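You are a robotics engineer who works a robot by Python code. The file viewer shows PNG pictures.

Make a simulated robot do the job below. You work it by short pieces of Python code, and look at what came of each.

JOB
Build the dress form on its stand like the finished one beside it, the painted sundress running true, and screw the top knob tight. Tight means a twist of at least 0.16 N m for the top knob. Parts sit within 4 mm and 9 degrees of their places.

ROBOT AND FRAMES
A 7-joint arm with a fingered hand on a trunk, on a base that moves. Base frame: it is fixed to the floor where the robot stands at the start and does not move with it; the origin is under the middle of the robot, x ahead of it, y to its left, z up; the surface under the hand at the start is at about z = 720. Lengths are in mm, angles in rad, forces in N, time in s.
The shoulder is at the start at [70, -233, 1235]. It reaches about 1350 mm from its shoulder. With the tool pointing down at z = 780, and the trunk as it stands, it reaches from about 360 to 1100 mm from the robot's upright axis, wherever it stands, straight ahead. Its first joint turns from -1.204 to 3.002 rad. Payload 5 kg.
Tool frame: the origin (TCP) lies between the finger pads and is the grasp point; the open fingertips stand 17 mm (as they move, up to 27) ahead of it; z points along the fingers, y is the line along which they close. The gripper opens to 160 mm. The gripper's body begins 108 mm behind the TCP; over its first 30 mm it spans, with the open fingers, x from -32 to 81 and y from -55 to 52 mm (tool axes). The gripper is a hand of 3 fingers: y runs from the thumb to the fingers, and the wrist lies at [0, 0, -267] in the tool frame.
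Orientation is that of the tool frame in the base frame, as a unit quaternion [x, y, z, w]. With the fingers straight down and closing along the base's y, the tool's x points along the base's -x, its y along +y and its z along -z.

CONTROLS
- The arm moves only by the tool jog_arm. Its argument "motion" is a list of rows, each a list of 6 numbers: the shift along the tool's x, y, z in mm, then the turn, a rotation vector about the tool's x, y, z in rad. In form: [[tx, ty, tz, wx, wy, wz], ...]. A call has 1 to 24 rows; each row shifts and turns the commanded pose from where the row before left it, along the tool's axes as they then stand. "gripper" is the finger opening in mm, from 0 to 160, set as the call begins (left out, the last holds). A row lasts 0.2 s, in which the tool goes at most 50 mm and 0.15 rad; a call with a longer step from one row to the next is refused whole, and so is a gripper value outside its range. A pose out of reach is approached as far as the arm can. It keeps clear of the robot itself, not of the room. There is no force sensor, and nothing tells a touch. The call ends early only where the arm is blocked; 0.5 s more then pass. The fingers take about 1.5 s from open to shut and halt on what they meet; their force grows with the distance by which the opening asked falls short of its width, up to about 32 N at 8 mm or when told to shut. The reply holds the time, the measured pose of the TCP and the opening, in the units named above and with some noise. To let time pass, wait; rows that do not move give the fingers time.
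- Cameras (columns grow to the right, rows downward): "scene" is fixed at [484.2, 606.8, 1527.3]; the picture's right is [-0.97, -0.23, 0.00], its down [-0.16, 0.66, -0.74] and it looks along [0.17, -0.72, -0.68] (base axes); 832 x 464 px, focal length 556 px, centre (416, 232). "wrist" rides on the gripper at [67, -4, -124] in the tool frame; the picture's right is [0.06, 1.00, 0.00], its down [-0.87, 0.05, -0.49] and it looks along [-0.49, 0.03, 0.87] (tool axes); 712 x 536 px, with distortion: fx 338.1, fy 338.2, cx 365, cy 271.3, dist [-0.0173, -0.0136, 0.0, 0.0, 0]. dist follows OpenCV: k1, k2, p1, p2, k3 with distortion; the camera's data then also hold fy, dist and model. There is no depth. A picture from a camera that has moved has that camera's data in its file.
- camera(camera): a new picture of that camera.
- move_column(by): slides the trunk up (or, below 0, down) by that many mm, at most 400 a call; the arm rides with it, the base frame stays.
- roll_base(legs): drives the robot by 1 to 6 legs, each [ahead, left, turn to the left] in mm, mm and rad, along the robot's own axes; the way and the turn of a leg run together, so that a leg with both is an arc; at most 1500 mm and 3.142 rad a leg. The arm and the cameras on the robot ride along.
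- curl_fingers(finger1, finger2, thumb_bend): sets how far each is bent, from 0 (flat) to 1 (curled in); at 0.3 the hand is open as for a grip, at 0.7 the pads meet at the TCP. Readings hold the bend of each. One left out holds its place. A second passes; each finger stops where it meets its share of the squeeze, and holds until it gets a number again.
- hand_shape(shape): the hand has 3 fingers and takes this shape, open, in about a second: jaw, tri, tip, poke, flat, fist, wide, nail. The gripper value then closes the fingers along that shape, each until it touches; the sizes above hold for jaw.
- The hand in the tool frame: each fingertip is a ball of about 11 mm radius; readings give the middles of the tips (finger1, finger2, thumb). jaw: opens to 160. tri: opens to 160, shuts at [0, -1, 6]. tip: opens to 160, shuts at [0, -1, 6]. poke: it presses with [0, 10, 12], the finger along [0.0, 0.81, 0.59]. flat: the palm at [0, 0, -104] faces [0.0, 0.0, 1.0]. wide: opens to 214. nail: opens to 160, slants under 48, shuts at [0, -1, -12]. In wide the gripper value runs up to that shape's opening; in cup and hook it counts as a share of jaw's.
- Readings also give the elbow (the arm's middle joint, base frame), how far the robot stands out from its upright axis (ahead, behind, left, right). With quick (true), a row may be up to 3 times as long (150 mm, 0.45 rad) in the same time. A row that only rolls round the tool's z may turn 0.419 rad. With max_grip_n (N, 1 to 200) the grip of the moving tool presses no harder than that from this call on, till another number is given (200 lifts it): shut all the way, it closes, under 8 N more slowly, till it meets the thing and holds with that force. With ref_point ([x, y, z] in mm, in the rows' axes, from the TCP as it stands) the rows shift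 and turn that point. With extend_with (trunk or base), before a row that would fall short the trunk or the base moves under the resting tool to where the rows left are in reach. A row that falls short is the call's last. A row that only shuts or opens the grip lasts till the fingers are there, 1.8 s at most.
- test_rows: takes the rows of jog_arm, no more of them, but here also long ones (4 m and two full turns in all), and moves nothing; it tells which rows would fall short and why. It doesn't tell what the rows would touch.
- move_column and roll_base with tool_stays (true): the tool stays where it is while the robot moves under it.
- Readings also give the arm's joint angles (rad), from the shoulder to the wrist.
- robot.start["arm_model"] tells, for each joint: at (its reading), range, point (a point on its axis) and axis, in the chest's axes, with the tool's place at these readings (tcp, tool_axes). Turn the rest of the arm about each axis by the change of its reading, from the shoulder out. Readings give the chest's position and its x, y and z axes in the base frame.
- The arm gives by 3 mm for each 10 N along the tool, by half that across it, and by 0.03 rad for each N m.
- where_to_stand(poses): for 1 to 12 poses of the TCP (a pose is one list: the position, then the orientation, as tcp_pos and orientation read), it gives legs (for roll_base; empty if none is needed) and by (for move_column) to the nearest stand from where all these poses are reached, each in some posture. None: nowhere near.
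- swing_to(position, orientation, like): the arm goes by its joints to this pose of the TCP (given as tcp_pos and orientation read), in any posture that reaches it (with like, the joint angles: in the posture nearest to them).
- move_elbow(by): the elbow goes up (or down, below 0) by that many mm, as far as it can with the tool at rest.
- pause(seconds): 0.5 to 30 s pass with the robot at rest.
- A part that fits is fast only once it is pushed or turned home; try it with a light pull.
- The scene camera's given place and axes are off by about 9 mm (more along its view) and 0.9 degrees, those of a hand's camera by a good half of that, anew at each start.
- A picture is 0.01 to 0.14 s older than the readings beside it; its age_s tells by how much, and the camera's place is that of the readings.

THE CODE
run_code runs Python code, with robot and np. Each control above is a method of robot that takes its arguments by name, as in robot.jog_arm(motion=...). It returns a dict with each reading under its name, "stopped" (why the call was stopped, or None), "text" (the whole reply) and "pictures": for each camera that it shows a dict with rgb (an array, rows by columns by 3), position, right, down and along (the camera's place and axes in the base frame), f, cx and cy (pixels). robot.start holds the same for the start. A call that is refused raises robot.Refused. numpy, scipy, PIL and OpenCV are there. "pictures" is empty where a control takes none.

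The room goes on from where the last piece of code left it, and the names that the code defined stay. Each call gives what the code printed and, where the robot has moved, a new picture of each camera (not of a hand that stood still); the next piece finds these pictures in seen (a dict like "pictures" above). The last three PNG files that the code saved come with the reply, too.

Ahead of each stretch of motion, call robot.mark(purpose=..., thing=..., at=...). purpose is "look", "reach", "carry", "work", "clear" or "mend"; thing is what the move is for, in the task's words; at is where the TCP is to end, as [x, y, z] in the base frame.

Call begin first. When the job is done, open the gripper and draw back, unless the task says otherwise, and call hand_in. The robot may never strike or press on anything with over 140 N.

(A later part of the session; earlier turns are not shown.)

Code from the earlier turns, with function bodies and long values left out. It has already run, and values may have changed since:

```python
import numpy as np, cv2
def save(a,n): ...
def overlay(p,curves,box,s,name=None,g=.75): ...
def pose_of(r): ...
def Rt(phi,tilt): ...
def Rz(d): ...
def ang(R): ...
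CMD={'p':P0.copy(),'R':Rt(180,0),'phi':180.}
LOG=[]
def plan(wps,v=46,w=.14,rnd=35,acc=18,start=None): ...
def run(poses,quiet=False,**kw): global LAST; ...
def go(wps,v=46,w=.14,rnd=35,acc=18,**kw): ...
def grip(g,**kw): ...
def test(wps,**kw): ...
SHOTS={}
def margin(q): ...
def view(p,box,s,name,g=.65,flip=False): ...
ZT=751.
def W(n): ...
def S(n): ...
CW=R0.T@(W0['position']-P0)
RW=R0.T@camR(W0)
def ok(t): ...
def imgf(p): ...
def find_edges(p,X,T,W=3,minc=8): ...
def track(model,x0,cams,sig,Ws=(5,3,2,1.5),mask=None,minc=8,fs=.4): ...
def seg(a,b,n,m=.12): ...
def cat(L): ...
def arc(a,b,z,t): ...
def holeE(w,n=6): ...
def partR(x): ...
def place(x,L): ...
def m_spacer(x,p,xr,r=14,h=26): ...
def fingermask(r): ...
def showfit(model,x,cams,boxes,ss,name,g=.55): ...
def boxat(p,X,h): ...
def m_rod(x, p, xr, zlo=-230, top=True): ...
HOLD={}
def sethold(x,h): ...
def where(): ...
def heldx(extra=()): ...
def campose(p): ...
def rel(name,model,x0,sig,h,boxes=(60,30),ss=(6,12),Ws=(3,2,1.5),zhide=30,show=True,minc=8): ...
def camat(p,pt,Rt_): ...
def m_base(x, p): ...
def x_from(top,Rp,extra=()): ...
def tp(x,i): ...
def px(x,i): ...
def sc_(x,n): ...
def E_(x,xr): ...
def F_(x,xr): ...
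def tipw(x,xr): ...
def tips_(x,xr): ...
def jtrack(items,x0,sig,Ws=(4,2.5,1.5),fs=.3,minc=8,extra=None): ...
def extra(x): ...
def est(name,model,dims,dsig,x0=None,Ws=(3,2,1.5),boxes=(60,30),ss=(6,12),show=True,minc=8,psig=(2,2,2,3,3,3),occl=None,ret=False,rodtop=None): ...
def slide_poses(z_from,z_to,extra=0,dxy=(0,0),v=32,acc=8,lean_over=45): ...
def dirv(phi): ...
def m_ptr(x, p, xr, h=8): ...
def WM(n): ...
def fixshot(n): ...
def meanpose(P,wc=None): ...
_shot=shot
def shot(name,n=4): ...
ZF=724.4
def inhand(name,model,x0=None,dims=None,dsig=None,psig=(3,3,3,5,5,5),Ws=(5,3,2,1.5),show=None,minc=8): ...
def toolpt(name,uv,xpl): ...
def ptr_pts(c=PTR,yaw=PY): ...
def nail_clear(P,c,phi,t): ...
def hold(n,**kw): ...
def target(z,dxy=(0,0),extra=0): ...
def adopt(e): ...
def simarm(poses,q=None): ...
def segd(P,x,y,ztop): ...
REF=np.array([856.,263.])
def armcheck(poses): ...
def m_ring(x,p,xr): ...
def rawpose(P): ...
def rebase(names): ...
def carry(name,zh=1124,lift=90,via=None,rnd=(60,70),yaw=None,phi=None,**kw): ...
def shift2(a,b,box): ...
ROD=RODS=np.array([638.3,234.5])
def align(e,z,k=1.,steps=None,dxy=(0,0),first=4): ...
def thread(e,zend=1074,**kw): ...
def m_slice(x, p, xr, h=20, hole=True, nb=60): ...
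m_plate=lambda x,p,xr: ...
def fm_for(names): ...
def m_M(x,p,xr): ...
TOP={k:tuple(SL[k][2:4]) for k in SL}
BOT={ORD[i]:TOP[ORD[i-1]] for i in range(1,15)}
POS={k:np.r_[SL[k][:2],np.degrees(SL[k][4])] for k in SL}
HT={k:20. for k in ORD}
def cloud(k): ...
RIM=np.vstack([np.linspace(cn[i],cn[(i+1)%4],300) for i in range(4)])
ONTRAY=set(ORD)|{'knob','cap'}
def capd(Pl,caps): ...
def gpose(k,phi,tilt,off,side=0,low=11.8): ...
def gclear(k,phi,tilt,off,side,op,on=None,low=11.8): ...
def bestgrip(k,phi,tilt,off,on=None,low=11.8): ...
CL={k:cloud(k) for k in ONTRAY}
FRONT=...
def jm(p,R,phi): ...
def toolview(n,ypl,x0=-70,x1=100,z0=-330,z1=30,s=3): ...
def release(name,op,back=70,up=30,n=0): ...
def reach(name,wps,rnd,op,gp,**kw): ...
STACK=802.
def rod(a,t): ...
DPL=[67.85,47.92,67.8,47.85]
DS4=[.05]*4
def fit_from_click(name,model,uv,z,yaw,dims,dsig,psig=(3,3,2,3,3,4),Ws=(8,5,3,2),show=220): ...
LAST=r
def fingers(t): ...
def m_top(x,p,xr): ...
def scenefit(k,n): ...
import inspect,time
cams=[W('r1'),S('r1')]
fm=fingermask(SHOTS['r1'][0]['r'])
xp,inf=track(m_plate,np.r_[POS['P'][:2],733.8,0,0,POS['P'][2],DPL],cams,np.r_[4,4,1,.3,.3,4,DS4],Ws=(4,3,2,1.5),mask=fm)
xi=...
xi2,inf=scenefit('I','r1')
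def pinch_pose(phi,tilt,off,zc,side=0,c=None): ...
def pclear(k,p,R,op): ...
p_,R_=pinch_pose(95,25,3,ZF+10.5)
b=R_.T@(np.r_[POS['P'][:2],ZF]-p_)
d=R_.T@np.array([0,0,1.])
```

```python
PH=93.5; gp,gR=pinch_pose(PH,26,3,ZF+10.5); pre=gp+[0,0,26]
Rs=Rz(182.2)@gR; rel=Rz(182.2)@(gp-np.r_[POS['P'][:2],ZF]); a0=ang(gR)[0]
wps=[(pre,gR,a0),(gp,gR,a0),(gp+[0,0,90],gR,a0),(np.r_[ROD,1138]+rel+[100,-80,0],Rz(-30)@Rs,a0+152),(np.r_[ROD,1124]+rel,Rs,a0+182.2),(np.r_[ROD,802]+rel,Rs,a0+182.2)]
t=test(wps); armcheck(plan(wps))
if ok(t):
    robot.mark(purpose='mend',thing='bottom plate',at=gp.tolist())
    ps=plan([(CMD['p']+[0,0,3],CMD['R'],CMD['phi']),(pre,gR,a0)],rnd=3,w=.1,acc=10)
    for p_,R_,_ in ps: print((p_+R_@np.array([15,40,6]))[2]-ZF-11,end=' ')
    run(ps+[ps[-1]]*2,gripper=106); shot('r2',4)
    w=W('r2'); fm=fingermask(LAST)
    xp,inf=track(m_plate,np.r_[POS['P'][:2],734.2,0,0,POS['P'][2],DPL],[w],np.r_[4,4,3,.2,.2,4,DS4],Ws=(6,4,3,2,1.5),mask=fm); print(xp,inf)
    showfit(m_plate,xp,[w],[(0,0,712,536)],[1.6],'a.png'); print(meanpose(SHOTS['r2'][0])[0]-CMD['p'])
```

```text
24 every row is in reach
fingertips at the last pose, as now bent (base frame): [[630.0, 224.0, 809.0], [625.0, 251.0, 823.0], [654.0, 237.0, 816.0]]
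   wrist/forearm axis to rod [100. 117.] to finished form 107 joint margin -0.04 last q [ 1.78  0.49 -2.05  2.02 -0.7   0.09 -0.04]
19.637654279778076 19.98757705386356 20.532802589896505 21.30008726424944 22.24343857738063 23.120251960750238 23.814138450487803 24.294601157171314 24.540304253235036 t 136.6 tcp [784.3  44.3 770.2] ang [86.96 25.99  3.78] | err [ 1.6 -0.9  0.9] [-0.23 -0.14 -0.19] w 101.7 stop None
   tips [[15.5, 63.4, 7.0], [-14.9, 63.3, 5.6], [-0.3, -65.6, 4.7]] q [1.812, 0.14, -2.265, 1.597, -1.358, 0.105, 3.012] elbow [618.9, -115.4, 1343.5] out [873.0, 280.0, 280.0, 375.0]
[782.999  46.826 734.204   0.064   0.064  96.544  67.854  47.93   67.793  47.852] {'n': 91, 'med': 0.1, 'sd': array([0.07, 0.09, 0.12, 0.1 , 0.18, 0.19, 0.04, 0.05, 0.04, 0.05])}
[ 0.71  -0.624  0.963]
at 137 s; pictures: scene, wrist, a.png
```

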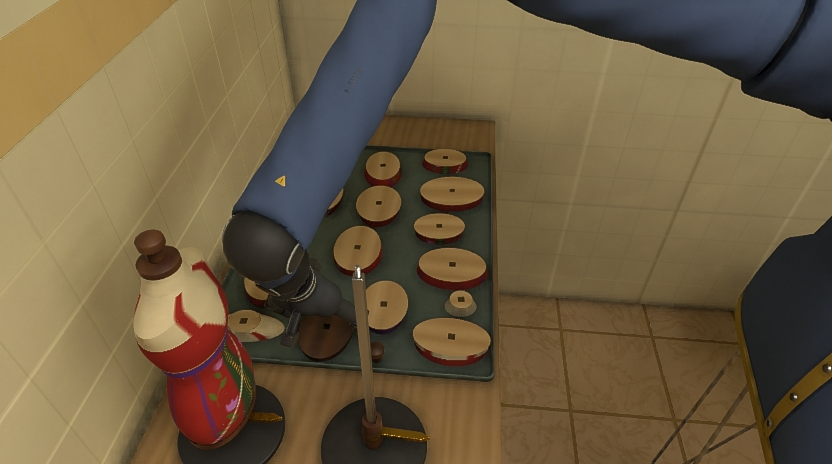

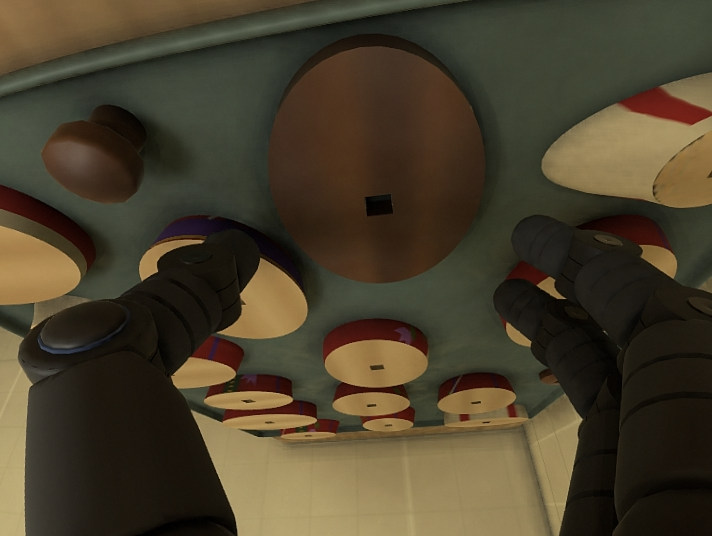

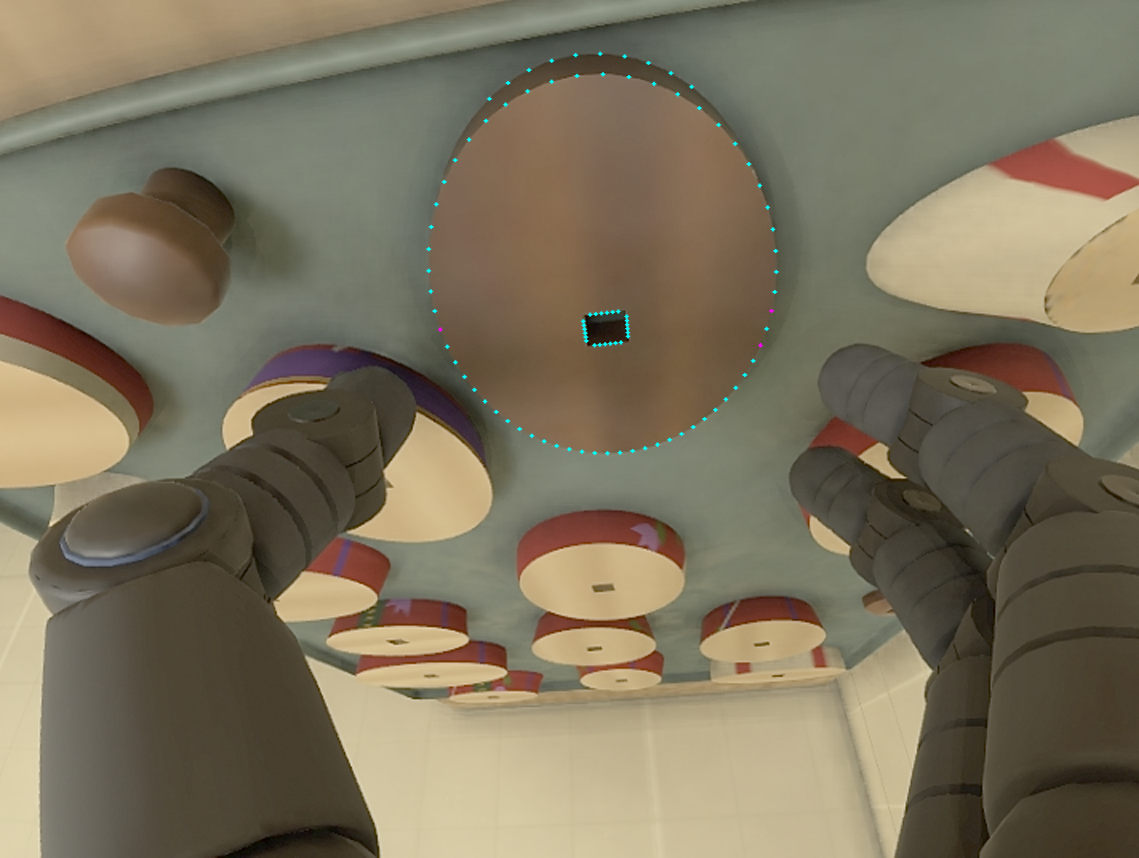

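```python
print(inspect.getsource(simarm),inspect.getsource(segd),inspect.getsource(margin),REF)
o=simarm([(CMD['p'],CMD['R'],CMD['phi'])]); q,P=o[-1]; print(q.round(2),np.round(P),margin(q).round(2),sep='\n')
s=S('r2')
cur=[]
for j,r_ in ((4,52),(5,45),(6,40)):
    c=np.array(P[j]); v=c-s['position']; v/=np.linalg.norm(v); a=np.cross(v,[0,0,1]); a/=np.linalg.norm(a); b=np.cross(v,a); t=np.linspace(0,6.3,60)
    cur.append(c+r_*(np.cos(t)[:,None]*a+np.sin(t)[:,None]*b))
overlay(s,cur,(100,150,420,464),3,'a.png',.6)
view(W('r2'),(120,190,330,350),5,'b.png',.5)
print([j['range'] for j in robot.start['arm_model']['joints']] if 'joints' in robot.start['arm_model'] else robot.start['arm_model'])
```

```text
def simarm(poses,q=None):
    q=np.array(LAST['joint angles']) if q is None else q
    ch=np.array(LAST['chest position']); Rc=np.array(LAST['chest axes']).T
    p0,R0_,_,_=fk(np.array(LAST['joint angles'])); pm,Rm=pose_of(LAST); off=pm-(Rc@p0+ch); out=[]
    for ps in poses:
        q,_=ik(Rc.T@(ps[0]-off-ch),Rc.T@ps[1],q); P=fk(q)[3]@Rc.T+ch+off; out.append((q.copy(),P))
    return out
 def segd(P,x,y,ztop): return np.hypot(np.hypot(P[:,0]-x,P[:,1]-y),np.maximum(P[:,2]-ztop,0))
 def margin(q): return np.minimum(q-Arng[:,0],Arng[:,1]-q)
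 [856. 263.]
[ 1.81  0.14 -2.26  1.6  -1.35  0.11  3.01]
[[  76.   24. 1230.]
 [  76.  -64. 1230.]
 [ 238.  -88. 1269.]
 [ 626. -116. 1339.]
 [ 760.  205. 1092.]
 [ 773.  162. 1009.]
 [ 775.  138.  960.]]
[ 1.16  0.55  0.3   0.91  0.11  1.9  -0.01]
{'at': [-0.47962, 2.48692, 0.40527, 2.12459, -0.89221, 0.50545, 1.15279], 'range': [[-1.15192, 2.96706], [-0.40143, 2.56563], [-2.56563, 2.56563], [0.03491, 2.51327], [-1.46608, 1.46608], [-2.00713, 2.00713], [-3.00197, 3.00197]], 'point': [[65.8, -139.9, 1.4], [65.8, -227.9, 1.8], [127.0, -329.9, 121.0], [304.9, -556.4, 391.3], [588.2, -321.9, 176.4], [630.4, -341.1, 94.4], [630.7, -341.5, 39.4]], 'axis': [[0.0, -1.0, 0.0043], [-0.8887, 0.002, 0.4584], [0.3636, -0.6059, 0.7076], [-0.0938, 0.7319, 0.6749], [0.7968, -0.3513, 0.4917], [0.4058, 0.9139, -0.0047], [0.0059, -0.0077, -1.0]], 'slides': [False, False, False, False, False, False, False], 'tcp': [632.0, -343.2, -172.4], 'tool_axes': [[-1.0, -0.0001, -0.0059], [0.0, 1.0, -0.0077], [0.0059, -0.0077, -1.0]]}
at 137 s; pictures: a.png, b.png
```

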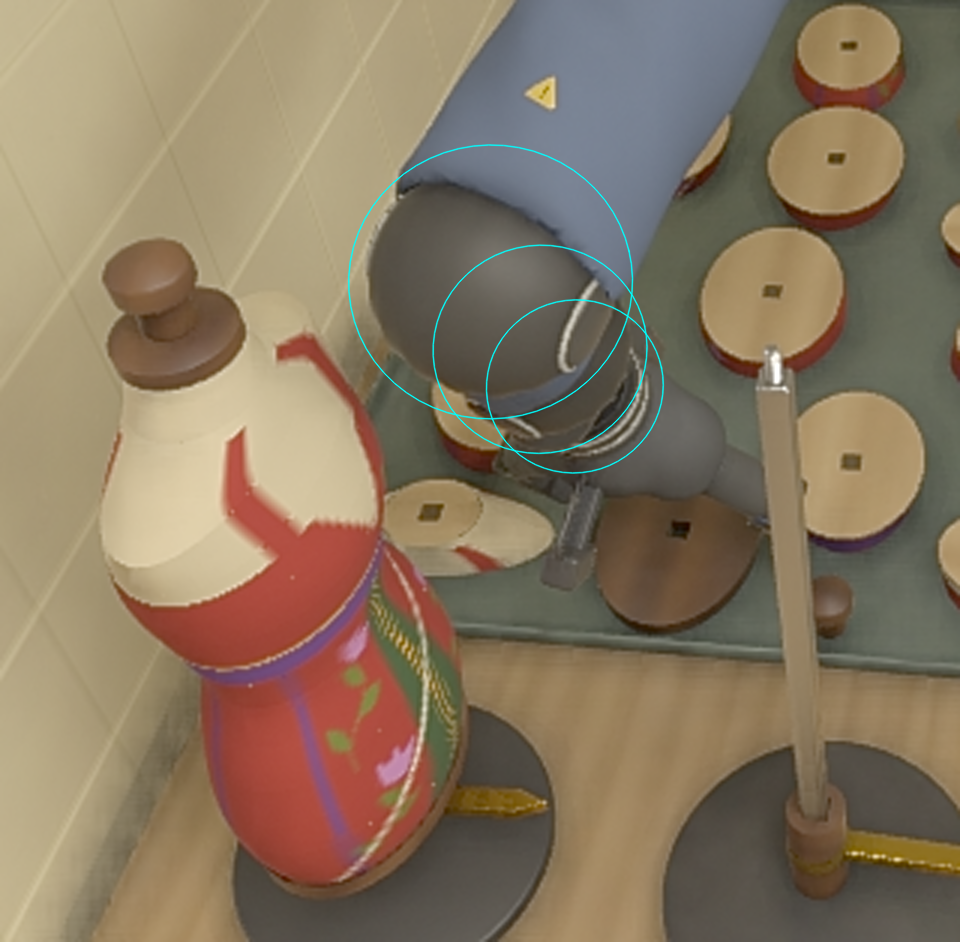

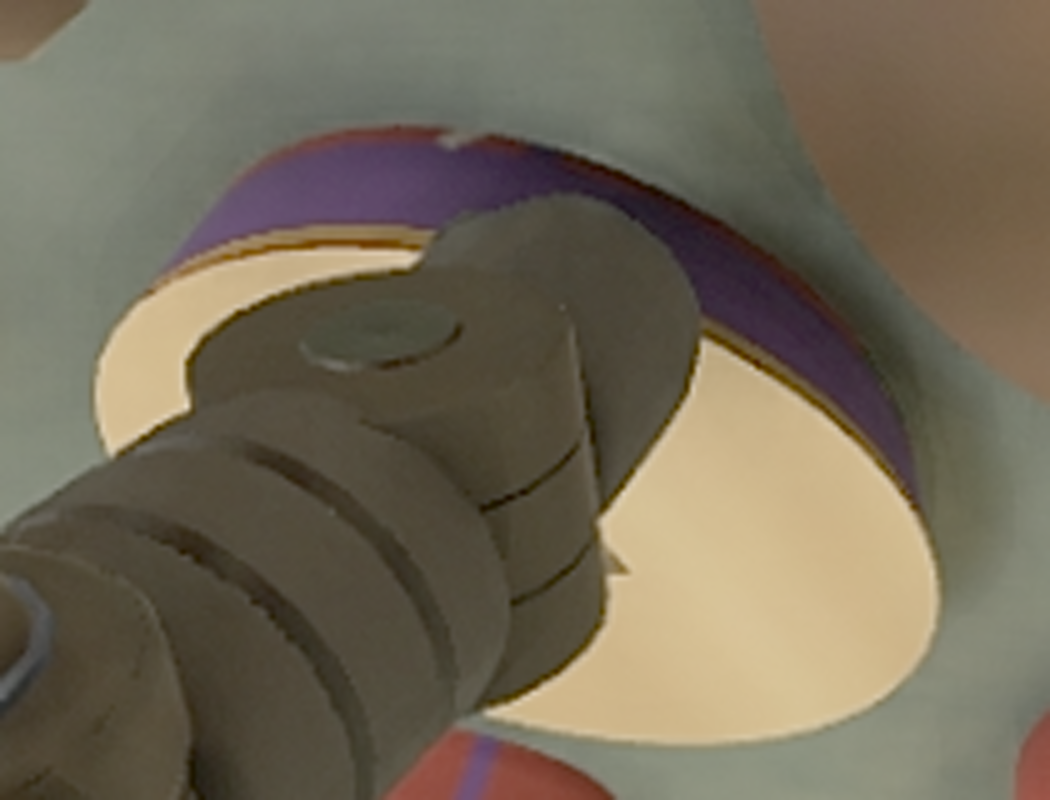

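```python
FRONT['I']=9.0
ep=meanpose(SHOTS['r2'][0])[0]-CMD['p']; POS['P']=np.array([xp[0],xp[1],xp[5]])
gp,gR=pinch_pose(PH,26,3,xp[2]-10+10.0); gp=gp-ep
print(gp-CMD['p'])
go([(gp,gR,a0)],v=12,acc=5); shot('r3',4)
w=W('r3'); fm=fingermask(LAST)
xq,inf=track(m_plate,xp,[w],np.r_[3,3,3,.5,.5,2,DS4],Ws=(4,3,2,1.5),mask=fm); print(xq,inf)
p_,R_=meanpose(SHOTS['r3'][0])
for t_ in LAST['fingertips']: print((partR(xq).T@(p_+R_@np.array(t_)-xq[:3])+[0,0,10]).round(1))
showfit(m_plate,xq,[w],[(100,100,612,400)],[2.2],'a.png')
```

```text
[ -0.811   0.95  -27.659]
t 137.9 tcp [782.3  44.3 745.6] ang [87.01 26.    3.27] | err [ 0.4 -1.9  4. ] [-0.21  0.37 -0.14] w 101.8 stop None
   tips [[14.6, 63.3, 6.0], [-14.9, 63.3, 5.6], [0.3, -64.4, 4.7]] q [1.773, 0.133, -2.272, 1.567, -1.349, 0.089, 3.004] elbow [624.8, -109.4, 1326.3] out [873.0, 280.0, 280.0, 371.0]
[782.77   46.452 732.774   0.12    0.086  96.656  67.846  47.926  67.803  47.858] {'n': 94, 'med': 0.09, 'sd': array([0.06, 0.09, 0.1 , 0.08, 0.16, 0.19, 0.04, 0.04, 0.04, 0.05])}
[ -2.  -64.1  13.7]
[-27.8 -58.9  27. ]
[ 7.2 64.1 13.3]
at 138 s; pictures: scene, wrist, a.png
```

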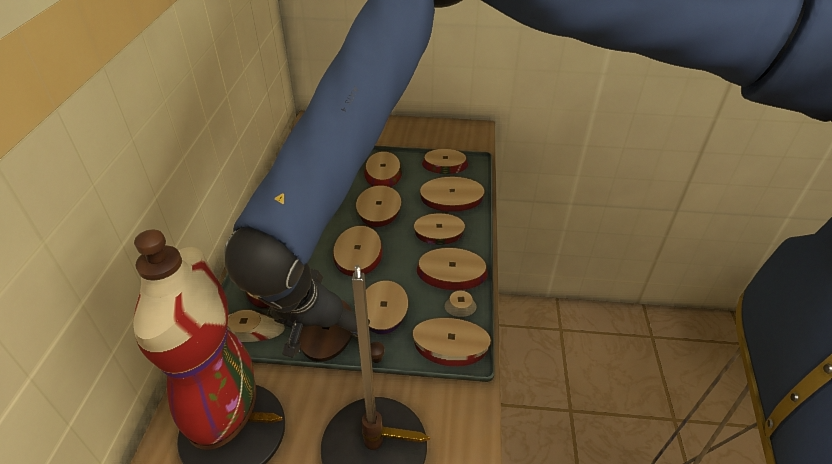

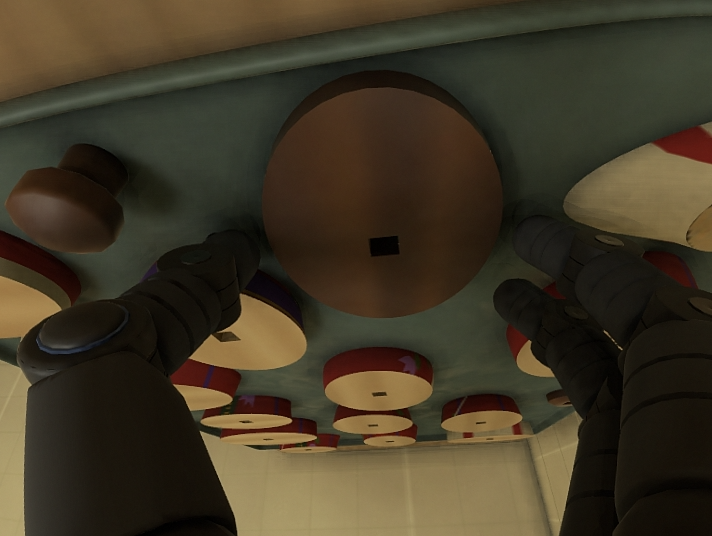

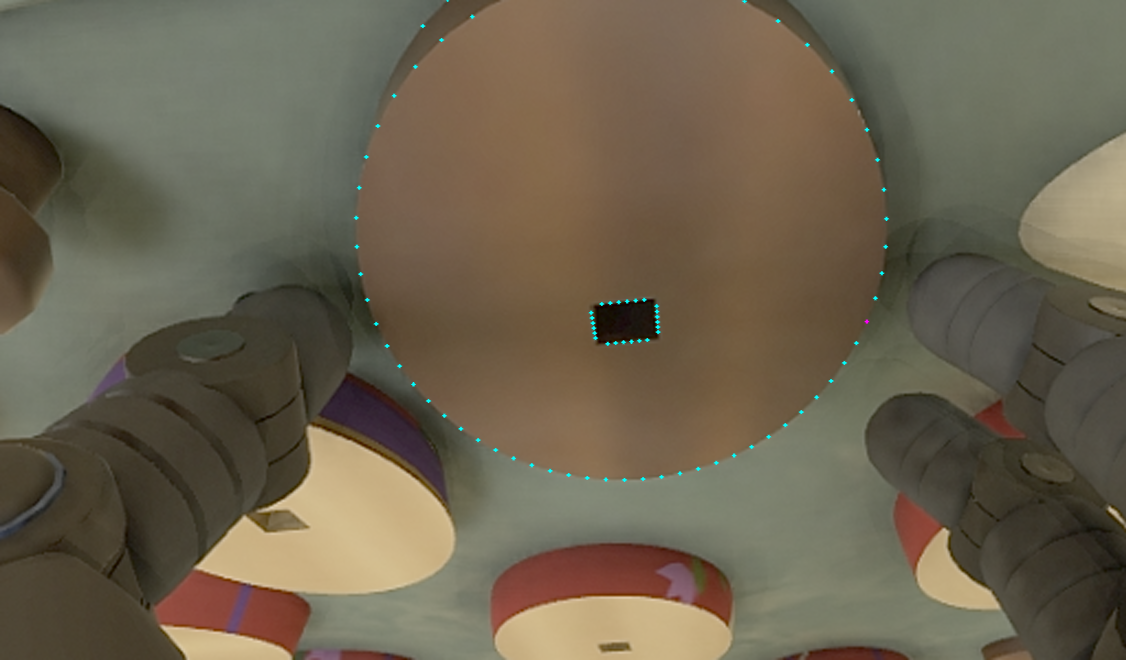

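```python
def tipsrel(n,xq0,model=m_plate,dsig=DS4,h=10):
    w=W(n); r=SHOTS[n][0]['r']; fm=fingermask(r)
    xq,inf=track(model,xq0,[w],np.r_[3,3,3,1,1,3,dsig],Ws=(4,3,2,1.5),mask=fm); p_,R_=meanpose(SHOTS[n][0]); Rp=partR(xq)
    print(n,xq[:6].round(2),inf['n'],inf['med'],'tcp rel',(Rp.T@(p_-xq[:3])+[0,0,h]).round(2),'ang',np.round(ang(Rp.T@R_),2),'tips',[(Rp.T@(p_+R_@np.array(t_)-xq[:3])+[0,0,h]).round(1).tolist() for t_ in r['fingertips']]); return xq
xq=tipsrel('r2',xp); xq=tipsrel('r3',xq)
run([(CMD['p']-[0,0,1.5],CMD['R'],CMD['phi'])]*2); shot('r4',4); xq=tipsrel('r4',xq)
w=W('r4'); p_,R_=meanpose(SHOTS['r4'][0]); cur=[]
for t_ in LAST['fingertips']:
    c=p_+R_@np.array(t_); v=c-w['position']; v/=np.linalg.norm(v); a=np.cross(v,[0,1,0]); a/=np.linalg.norm(a); b=np.cross(v,a); t=np.linspace(0,6.3,60)
    cur+= [c+11*(np.cos(t)[:,None]*a+np.sin(t)[:,None]*b),(np.array([[c[0],c[1],xq[2]-10]]),(255,255,0))]
save(np.hstack([overlay(w,cur,(170,190,290,330),6,None,.4),overlay(w,cur,(470,190,590,330),6,None,.4)]),'a.png')
```

```text
r2 [783.04  46.83 734.21   0.06   0.18  96.66] 90 0.09 tcp rel [-2.2   0.02 46.07] ang [350.39  26.05   4.  ] tips [[-2.2, -65.0, 37.4], [-28.3, -59.5, 52.0], [6.4, 64.7, 37.4]]
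r3 [782.77  46.45 732.77   0.12   0.09  96.66] 94 0.09 tcp rel [-1.69  0.68 21.61] ang [350.4   26.14   3.54] tips [[-2.0, -64.1, 13.7], [-27.8, -58.9, 27.1], [7.2, 64.1, 13.3]]
t 138.4 tcp [782.3  44.4 745.6] ang [87.09 26.18  3.26] | err [ 0.4 -1.8  5.5] [-0.39  0.39 -0.07] w 105.4 stop None
   tips [[14.6, 63.3, 6.0], [-14.9, 63.3, 5.6], [-0.4, -64.6, 4.8]] q [1.773, 0.131, -2.271, 1.566, -1.351, 0.091, 3.002] elbow [623.5, -110.5, 1325.8] out [873.0, 280.0, 280.0, 371.0]
r4 [782.77  46.4  732.16   0.08   0.02  96.65] 94 0.12 tcp rel [-1.59  0.65 21.65] ang [350.41  26.19   3.43] tips [[-1.9, -64.1, 13.6], [-27.7, -58.9, 27.0], [6.7, 64.4, 13.7]]
at 138 s; pictures: scene, wrist, a.png
```

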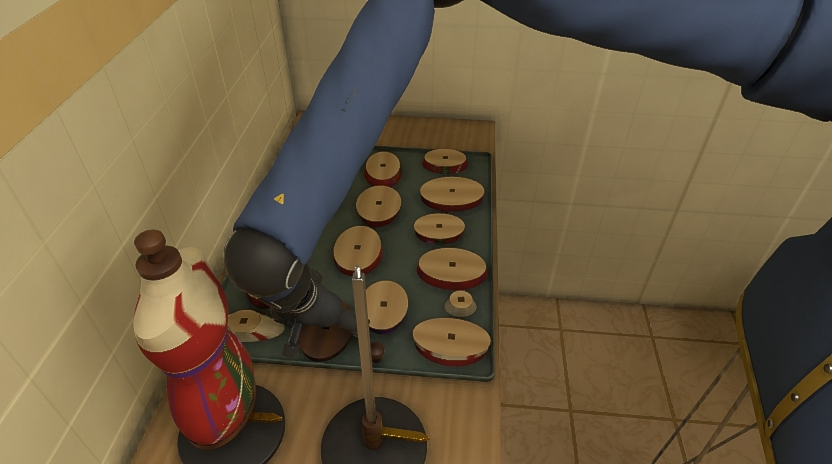

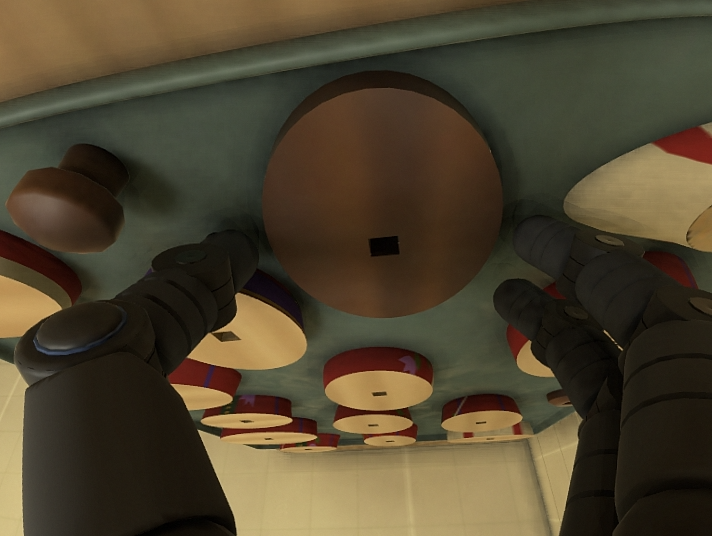

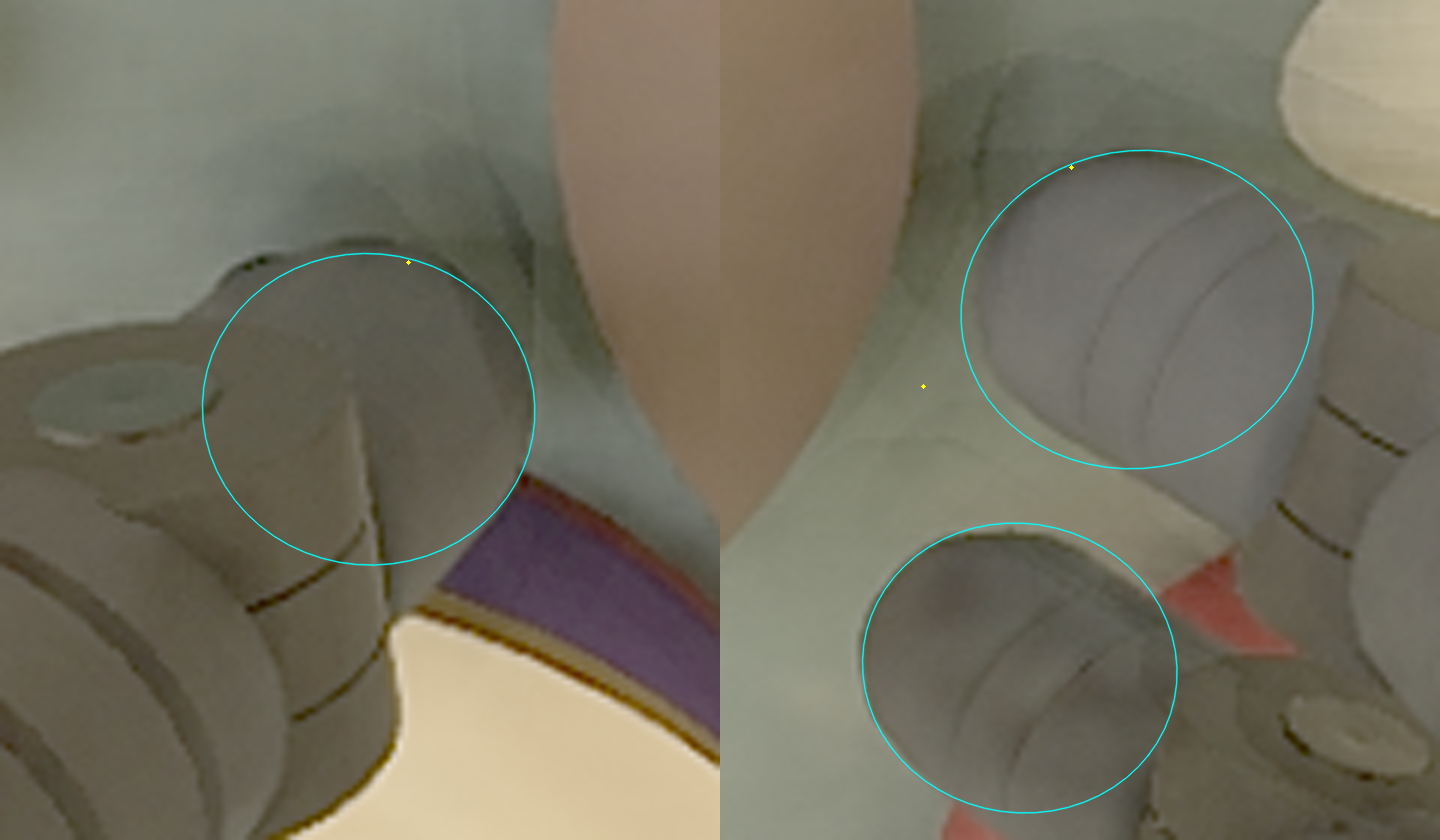

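```python
run([(CMD['p']+[0,0,3.5],CMD['R'],CMD['phi'])],quiet=True)
grip(80,max_grip_n=6); shot('r5',4); xq=tipsrel('r5',xq)
hold(3); shot('r6',4); xq=tipsrel('r6',xq)
w=W('r6'); save(np.hstack([overlay(w,[],(180,180,300,320),6,None,.4),overlay(w,[],(450,180,570,320),6,None,.4)]),'a.png')
```

```text
t 139.5 tcp [783.5  45.7 745.5] ang [87.03 26.08  3.35] | err [ 1.6 -0.5  1.9] [-0.3   0.3  -0.12] w 90.8 stop None
   tips [[15.0, 55.6, 6.2], [-15.0, 52.3, 6.6], [0.9, -57.2, 3.9]] q [1.775, 0.133, -2.269, 1.571, -1.351, 0.087, 3.005] elbow [621.3, -109.7, 1323.1] out [871.0, 280.0, 280.0, 372.0]
r5 [782.88  46.71 732.9    0.1    0.14  96.75] 90 0.1 tcp rel [-1.07  0.84 22.24] ang [350.32  26.12   3.58] tips [[0.1, -56.4, 13.6], [-26.0, -47.8, 26.2], [7.6, 57.0, 14.8]]
t 140.5 tcp [783.7  45.6 745.4] ang [87.15 26.1   3.49] | err [ 1.8 -0.6  1.8] [-0.32  0.15 -0.01] w 83.7 stop None
   tips [[14.5, 55.7, 6.3], [-15.0, 44.2, 6.2], [0.9, -57.2, 3.9]] q [1.775, 0.134, -2.269, 1.571, -1.349, 0.086, 3.007] elbow [621.3, -109.7, 1323.1] out [871.0, 280.0, 280.0, 372.0]
r6 [782.54  46.76 732.95   0.08   0.19  96.83] 88 0.1 tcp rel [-1.23  0.42 22.09] ang [350.27  26.09   3.74] tips [[-0.7, -56.9, 13.7], [-24.6, -40.2, 26.0], [7.5, 56.6, 14.5]]
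at 141 s; pictures: scene, wrist, a.png
```

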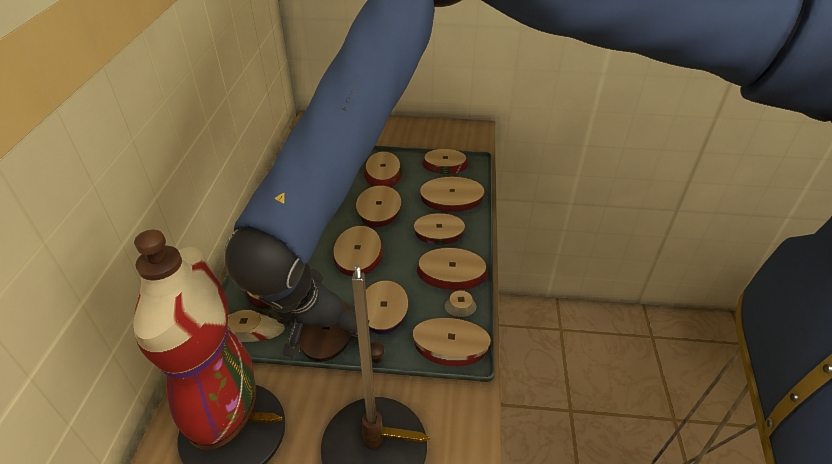

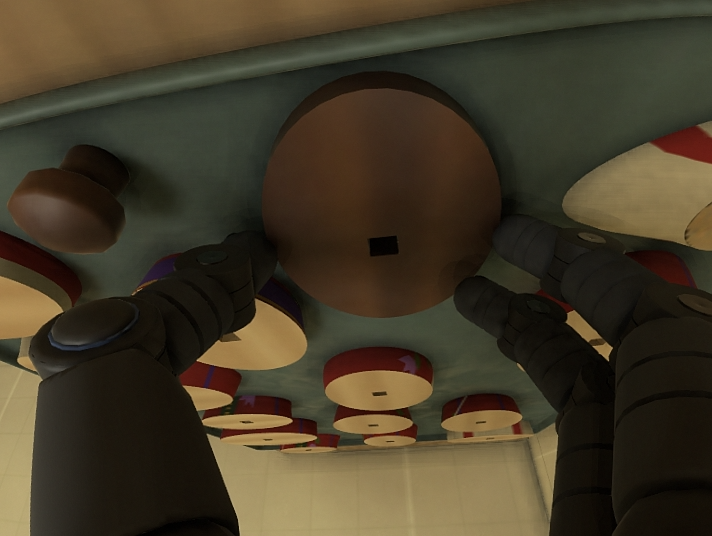

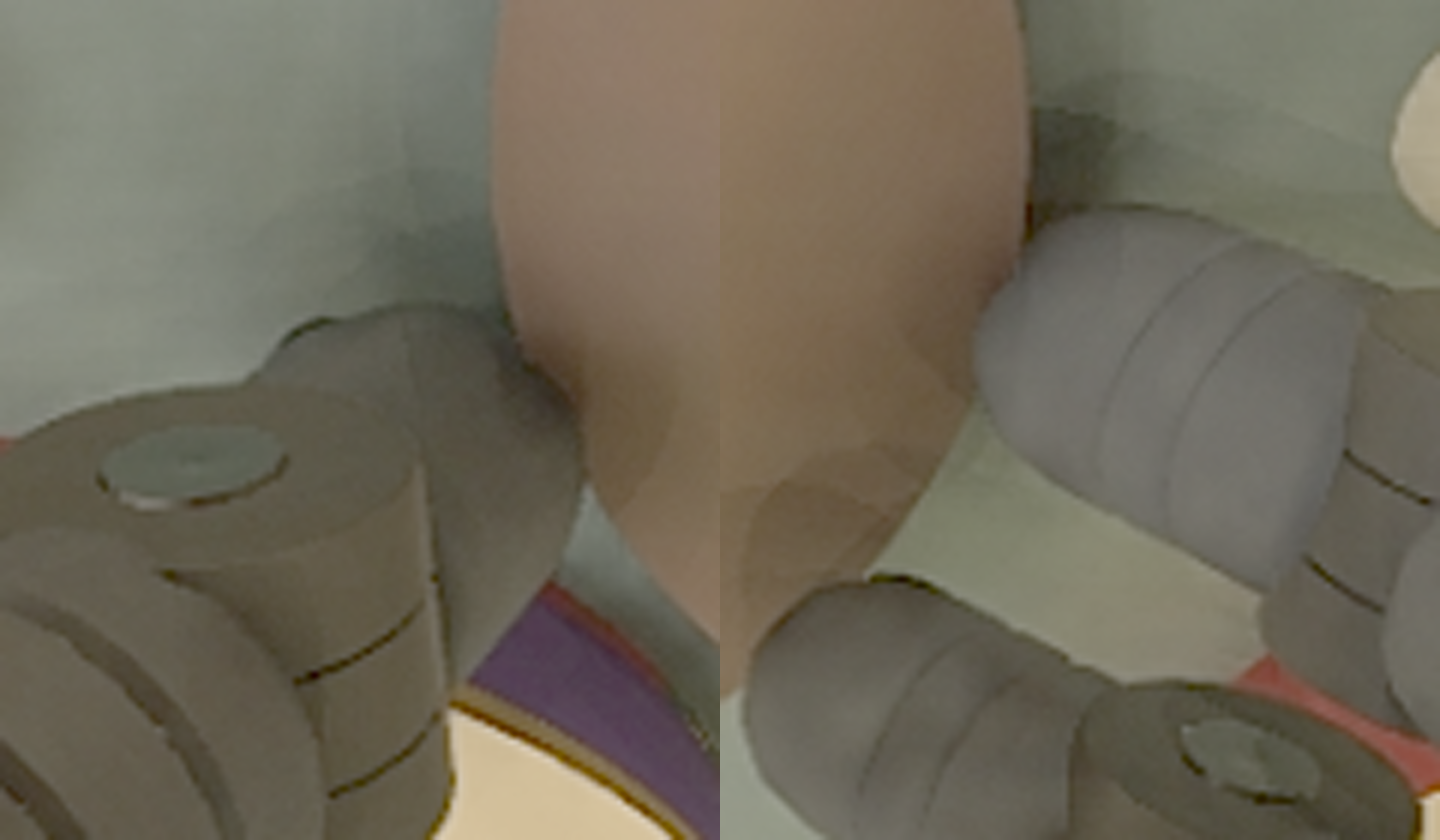

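```python
HOLD.update(h=10,ab=(68,48),yaw=279.2); HOLD.pop('cx',None)
xh=inhand('r6',m_plate,xq,dsig=DS4)
robot.mark(purpose='carry',thing='bottom plate',at=target(STACK)[0].tolist())
go([(CMD['p']+[0,0,15],CMD['R'],CMD['phi'])],v=7,acc=3); shot('r7',4)
H0=dict(HOLD)
xh=inhand('r7',m_plate,None,DPL,DS4,psig=(3,3,6,8,8,5),Ws=(12,8,5,3,2,1.5),show=100); print(xh)
```

```text
in hand [10.85 -1.23 19.25] world tilt/yaw [ 0.1  0.2 96.8] moved [ 10.3    0.65 -16.23] [ 1.7 26.2 -9.9] n 88 med 0.1
t 141.8 tcp [782.   44.2 759.6] ang [87.   26.01  3.61] | err [ 0.1 -2.   1. ] [-0.24  0.04 -0.15] w 78.9 stop None
   tips [[14.9, 49.7, 6.1], [-15.4, 49.8, 5.9], [-0.5, -50.5, 5.4]] q [1.798, 0.138, -2.271, 1.59, -1.351, 0.098, 3.014] elbow [619.2, -111.5, 1338.0] out [868.0, 280.0, 280.0, 373.0]
   in hand [10.59 -2.02 18.5 ] world tilt/yaw [-10.7   1.3  94.1] moved [-0.26 -0.79 -0.75] [  1.3 -11.    1.7] n 31 med 0.26
[781.625  47.764 747.628 -10.663   1.254  94.059  67.829  47.953  67.8    47.85 ]
at 142 s; pictures: scene, wrist, a.png
```

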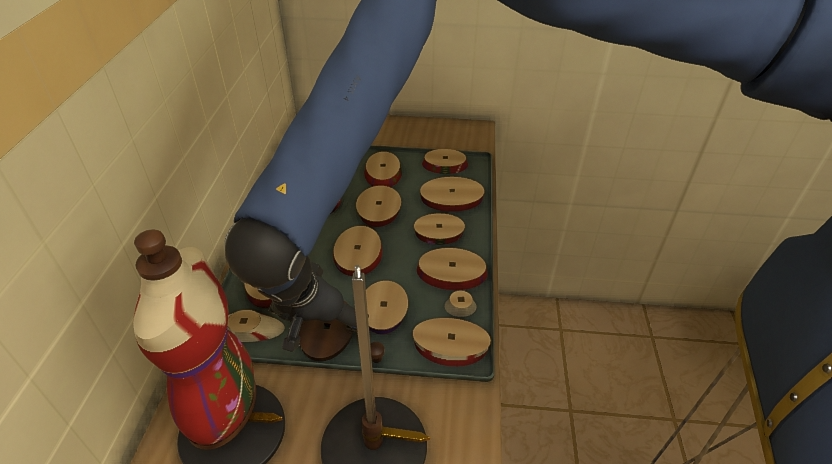

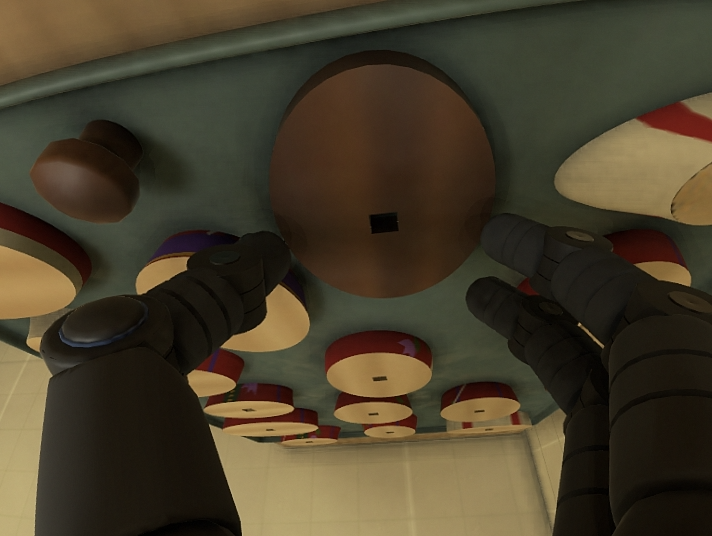

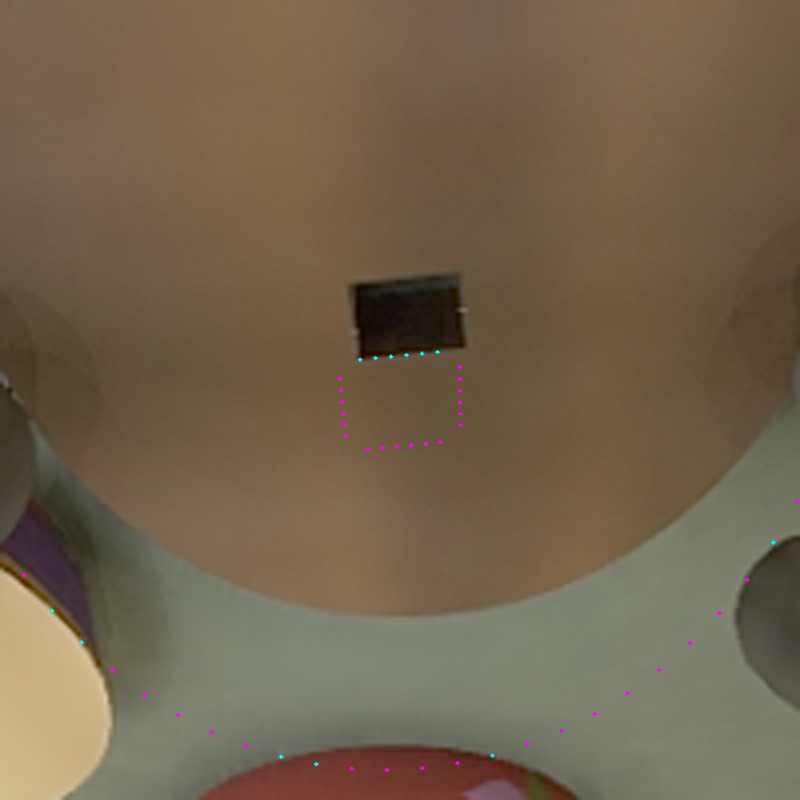

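```python
HOLD.update(H0)
for i,(r,c) in enumerate(LOG):
    p_,R_=pose_of(r); T=np.array(r['fingertips']); hz=(p_+T@R_.T)[:,2]-ZF
    if hz.min()<19: print(i,r['time_s'],'xy',p_[:2].round(),'errz',(p_-c['p'])[2].round(1),'ang',np.round(ang(R_),1),'w',r['width'],'tip h',hz.round(1),'y',T[:,1],'z',T[:,2])
print(LAST.keys()); print(LAST['text'])
print(CW,RW)
```

```text
1 18.9 xy [818. -48.] errz 1.2 ang [259.3  21.9   0.1] w 43.5 tip h [14.6 26.2 20.9] y [ 32.2  31.8 -33.6] z [6.7 5.9 5.6]
2 20.6 xy [818. -48.] errz 1.4 ang [259.3  21.9   0.1] w 19.5 tip h [15.4 26.3 21. ] y [ 20.8  20.  -20.8] z [6.  6.6 5.7]
11 38.0 xy [ 910. -165.] errz 2.4 ang [180.   -0.    0.3] w 34.0 tip h [12.7 13.3 14.5] y [ 27.3  26.2 -29.1] z [6.5 5.9 4.3]
12 38.9 xy [ 910. -166.] errz 3.7 ang [179.9   0.   -0.1] w 13.3 tip h [13.9 14.3 14.8] y [ 16.8  16.  -21.8] z [6.4 6.  5.5]
17 48.0 xy [ 910. -170.] errz 0.0 ang [218.3   0.1   0.1] w 46.3 tip h [11.6  9.8 12.1] y [ 33.2  32.3 -34. ] z [-12.4 -10.5 -12.9]
18 49.7 xy [ 910. -170.] errz 0.1 ang [218.3   0.3   0. ] w 13.6 tip h [10.1 10.3 12.3] y [ 17.7   9.6 -25.2] z [-10.9 -10.9 -13. ]
19 51.6 xy [ 916. -184.] errz 0.2 ang [243.5  -0.    0.2] w 6.2 tip h [11.9 10.7 12.6] y [ 14.1   7.9 -20.3] z [-12.1 -10.9 -12.9]
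20 54.2 xy [ 922. -180.] errz 2.1 ang [230.3   0.2   0.1] w 22.8 tip h [11.4 11.4 11.1] y [ 22.1  21.6 -22.4] z [-12.4 -12.3 -12.1]
21 54.9 xy [ 922. -181.] errz 1.5 ang [230.3   0.2   0.1] w 11.7 tip h [11.  10.  10.7] y [ 14.9  14.8 -16.8] z [-12.6 -11.5 -12.3]
23 57.4 xy [ 927. -173.] errz 2.8 ang [230.4   0.    0. ] w 21.6 tip h [ 9.6 11.2 11.9] y [ 21.8  21.8 -23.2] z [-10.2 -11.8 -12.5]
24 58.1 xy [ 927. -173.] errz 2.6 ang [230.4   0.1  -0. ] w 10.5 tip h [11.4 10.9 11.6] y [ 14.9  15.2 -16.5] z [-12.2 -11.7 -12.4]
25 59.1 xy [ 926. -174.] errz 0.2 ang [230.4   0.    0. ] w 7.2 tip h [ 8.6  8.6 11.5] y [ 12.6  13.1 -16.1] z [-11.8 -11.8 -14.7]
38 95.0 xy [1018. -344.] errz 3.3 ang [196.1  24.8  -0.1] w 43.8 tip h [14.5 27.2 22.4] y [ 31.7  32.2 -34. ] z [6.2 6.  4.9]
39 96.7 xy [1018. -344.] errz 3.1 ang [196.1  24.9  -0.3] w 20.3 tip h [14.6 28.4 21.8] y [ 21.   20.2 -20.5] z [6.  5.1 5.3]
40 97.2 xy [1018. -344.] errz 3.2 ang [196.1  24.9  -0.3] w 19.8 tip h [14.5 27.4 21.9] y [ 21.6  21.3 -20.5] z [6.  5.9 5.3]
48 122.3 xy [785.  85.] errz 2.4 ang [97.9  4.2 -0.1] w 98.4 tip h [12.9 13.2 14.2] y [ 59.8  61.8 -62.3] z [5.3 7.2 5.3]
49 124.2 xy [785.  84.] errz 2.5 ang [98.   4.2  0.3] w 86.1 tip h [12.7 15.6 14.1] y [ 51.3  47.9 -59.5] z [6.1 5.2 5.1]
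50 125.3 xy [785.  84.] errz 2.6 ang [98.   4.2  0.1] w 78.7 tip h [13.  14.6 14.5] y [ 44.4  47.7 -55.4] z [5.6 6.2 5. ]
51 127.4 xy [785.  85.] errz -0.0 ang [97.8  4.1 -0. ] w 101.5 tip h [14.5 16.3 16.3] y [ 60.6  61.7 -67.2] z [6.4 6.8 5.8]
52 128.7 xy [784.  47.] errz 1.5 ang [96.   0.2 -0.3] w 104.0 tip h [12.5 13.1 15.7] y [ 61.7  62.2 -64.1] z [7.2 6.7 4.6]
53 130.1 xy [784.  47.] errz 1.8 ang [96.   0.2 -0.3] w 88.9 tip h [13.9 14.3 15.4] y [ 54.1  54.6 -58.2] z [6.1 5.8 5.2]
54 130.8 xy [785.  46.] errz 1.9 ang [96.   0.2 -0.3] w 86.2 tip h [14.2 13.7 15. ] y [ 53.1  53.3 -56.6] z [5.9 6.5 5.6]
57 137.9 xy [782.  44.] errz 4.0 ang [87.  26.   3.3] w 101.8 tip h [13.  26.3 13.2] y [ 63.3  63.3 -64.4] z [6.  5.6 4.7]
58 138.4 xy [782.  44.] errz 5.5 ang [87.1 26.2  3.3] w 105.4 tip h [13.  26.3 13.4] y [ 63.3  63.3 -64.6] z [6.  5.6 4.8]
59 138.8 xy [782.  45.] errz 2.3 ang [87.1 26.1  3.2] w 105.9 tip h [13.2 26.5 13.8] y [ 63.3  63.3 -64.6] z [6.  5.6 4.8]
60 139.5 xy [784.  46.] errz 1.9 ang [87.  26.1  3.3] w 90.8 tip h [12.2 24.8 13.9] y [ 55.6  52.3 -57.2] z [6.2 6.6 3.9]
61 140.5 xy [784.  46.] errz 1.8 ang [87.1 26.1  3.5] w 83.7 tip h [12.4 24.7 13.6] y [ 55.7  44.2 -57.2] z [6.3 6.2 3.9]
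dict_keys(['stopped', 'text', 'time_s', 'tcp_pos', 'orientation', 'width', 'shape', 'bend', 'fingertips', 'joint angles', 'elbow', "joints allow a turn about the tool's z of", 'trunk travel left (down, up)', 'robot x, y, heading', 'stands out', 'chest position', 'chest axes', 'pictures'])
time_s: 141.8
tcp_pos: [782.0, 44.2, 759.6]
orientation: [0.711, 0.665, -0.142, 0.177]
width: 78.9
shape: jaw
bend: [0.5, 0.5, 0.5]
fingertips: [[14.9, 49.7, 6.1], [-15.4, 49.8, 5.9], [-0.5, -50.5, 5.4]]
joint angles: [1.798, 0.138, -2.271, 1.59, -1.351, 0.098, 3.014]
elbow: [619.2, -111.5, 1338.0]
joints allow a turn about the tool's z of: [0.0, -6.109]
trunk travel left (down, up): [-625.0, 315.0]
robot x, y, heading: [1.4, 171.6, -0.004]
stands out: [868.0, 280.0, 280.0, 373.0]
chest position: [7.4, 166.2, 1234.4]
chest axes: [[1.0, 0.0, -0.0053], [0.0, 1.0, 0.0021], [0.0053, -0.0021, 1.0]]
[  67.3     -4.403 -124.219] [[ 0.063 -0.87  -0.49 ]
 [ 0.998  0.056  0.028]
 [ 0.003 -0.491  0.871]]
at 142 s; pictures: none, as the robot has not moved
```

```python
xq=tipsrel('r7',np.r_[782.8,46.6,734,0,0,96.7,DPL]); POS['P']=np.r_[xq[:2],xq[5]]; P0=POS['P'].copy(); CL['P']=cloud('P')
print(RIM[(abs(RIM[:,0]-795)<3)&(RIM[:,1]>0)].round(1)[:12])
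from scipy.spatial import cKDTree
def pinch2(phi,tilt,off,zc,half,c):
    f1=np.array([15,half+10,6.2]); th=np.array([0,-half-11,5.2]); u=(f1-th)/np.linalg.norm(f1-th); m=(f1+th)/2
    zz=np.array([0,0,1.])-u*u[2]; zz/=np.linalg.norm(zz); Q=np.c_[np.cross(u,zz),u,zz]
    R=Rt(phi,tilt)@Q.T; return np.r_[c,zc]+dirv(phi)*off-R@m,R
for d in ((22,-28),(26,-30),(28,-34)):
    out=[]
    for f in np.linspace(0,1,6):
        POS['P']=P0+np.r_[np.array(d)*f,0]; CL['P']=cloud('P'); p_,R_=pinch_pose(PH,26,3,ZF+13.5)
        out.append((pclear('P',p_,R_,92 if f<1 else 102)[1:],min((cKDTree(CL[j]).query(CL['P'])[0].min().round(1),j) for j in ONTRAY-{'P'})))
    print(d,[(float(a[0]),a[1],float(b[0]),b[1]) for a,b in out])
    p_,R_=pinch2(POS['P'][2]+90,26,0,ZF+11.5,68,POS['P'][:2]); print('  long',pclear('P',p_,R_,146),np.round(ang(R_),1))
POS['P']=P0.copy(); CL['P']=cloud('P')
```

```text
r7 [783.35  46.08 733.84   0.11   0.17  96.85] 89 0.1 tcp rel [-1.38  1.62 35.32] ang [350.25  26.08   3.87] tips [[0.6, -49.9, 26.7], [-26.0, -44.5, 40.1], [4.3, 51.4, 27.3]]
[[792.2 125.4 732. ]
 [793.9 125.7 732. ]
 [795.6 125.9 732. ]
 [797.3 126.1 732. ]]
(22, -28) [(9.4, 'I', 14.2, 'I'), (7.7, 'I', 15.9, 'I'), (6.6, 'I', 17.8, 'I'), (6.2, 'I', 19.8, 'M'), (6.3, 'I', 17.6, 'M'), (3.2, 'I', 15.8, 'M')]
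  long (array([ 6.2, 15.2,  4.9]), np.float64(14.1), 'rim') [182.1  25.9   2.7]
(26, -30) [(9.4, 'I', 14.2, 'I'), (7.9, 'I', 16.4, 'I'), (7.2, 'I', 19.0, 'I'), (7.3, 'I', 18.0, 'M'), (8.1, 'I', 15.2, 'M'), (5.6, 'I', 13.0, 'M')]
  long (array([ 6.2, 15.2,  4.9]), np.float64(14.4), 'H') [182.1  25.9   2.7]
(28, -34) [(9.4, 'I', 14.2, 'I'), (7.6, 'I', 16.5, 'I'), (6.7, 'I', 19.2, 'I'), (6.8, 'I', 17.7, 'M'), (7.8, 'I', 15.1, 'M'), (3.1, 'L', 13.1, 'M')]
  long (array([ 6.2, 15.2,  4.9]), np.float64(11.7), 'H') [182.1  25.9   2.7]
at 142 s; pictures: none, as the robot has not moved
```

```python
robot.mark(purpose='mend',thing='bottom plate',at=(CMD['p']+[26,-30,-14]).tolist())
pA=CMD['p'].copy(); R_=CMD['R']; ph=CMD['phi']
run([(pA+[0,0,-1],R_,ph),(pA+[0,0,-2],R_,ph),(pA+[0,0,-4],R_,ph),(pA+[0,0,-8],R_,ph),(pA+[0,0,-12],R_,ph),(pA+[0,0,-14],R_,ph)],gripper=102)
shot('r8',2); xq=tipsrel('r8',xq)
```

```text
t 143.7 tcp [781.5  44.3 746.8] ang [87.07 26.08  3.51] | err [-0.4 -1.9  2.2] [-0.3   0.14 -0.09] w 101.1 stop None
   tips [[15.5, 60.9, 6.0], [-15.2, 61.2, 5.4], [-0.5, -62.5, 5.0]] q [1.778, 0.133, -2.274, 1.574, -1.346, 0.087, 3.009] elbow [624.5, -109.0, 1324.8] out [872.0, 280.0, 280.0, 372.0]
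r8 [782.54  46.63 734.     0.15   0.07  96.75] 91 0.11 tcp rel [-1.69  0.8  22.24] ang [350.34  26.13   3.7 ] tips [[-0.9, -61.8, 14.0], [-27.7, -56.6, 28.0], [6.1, 62.5, 13.9]]
at 144 s; pictures: scene, wrist
```

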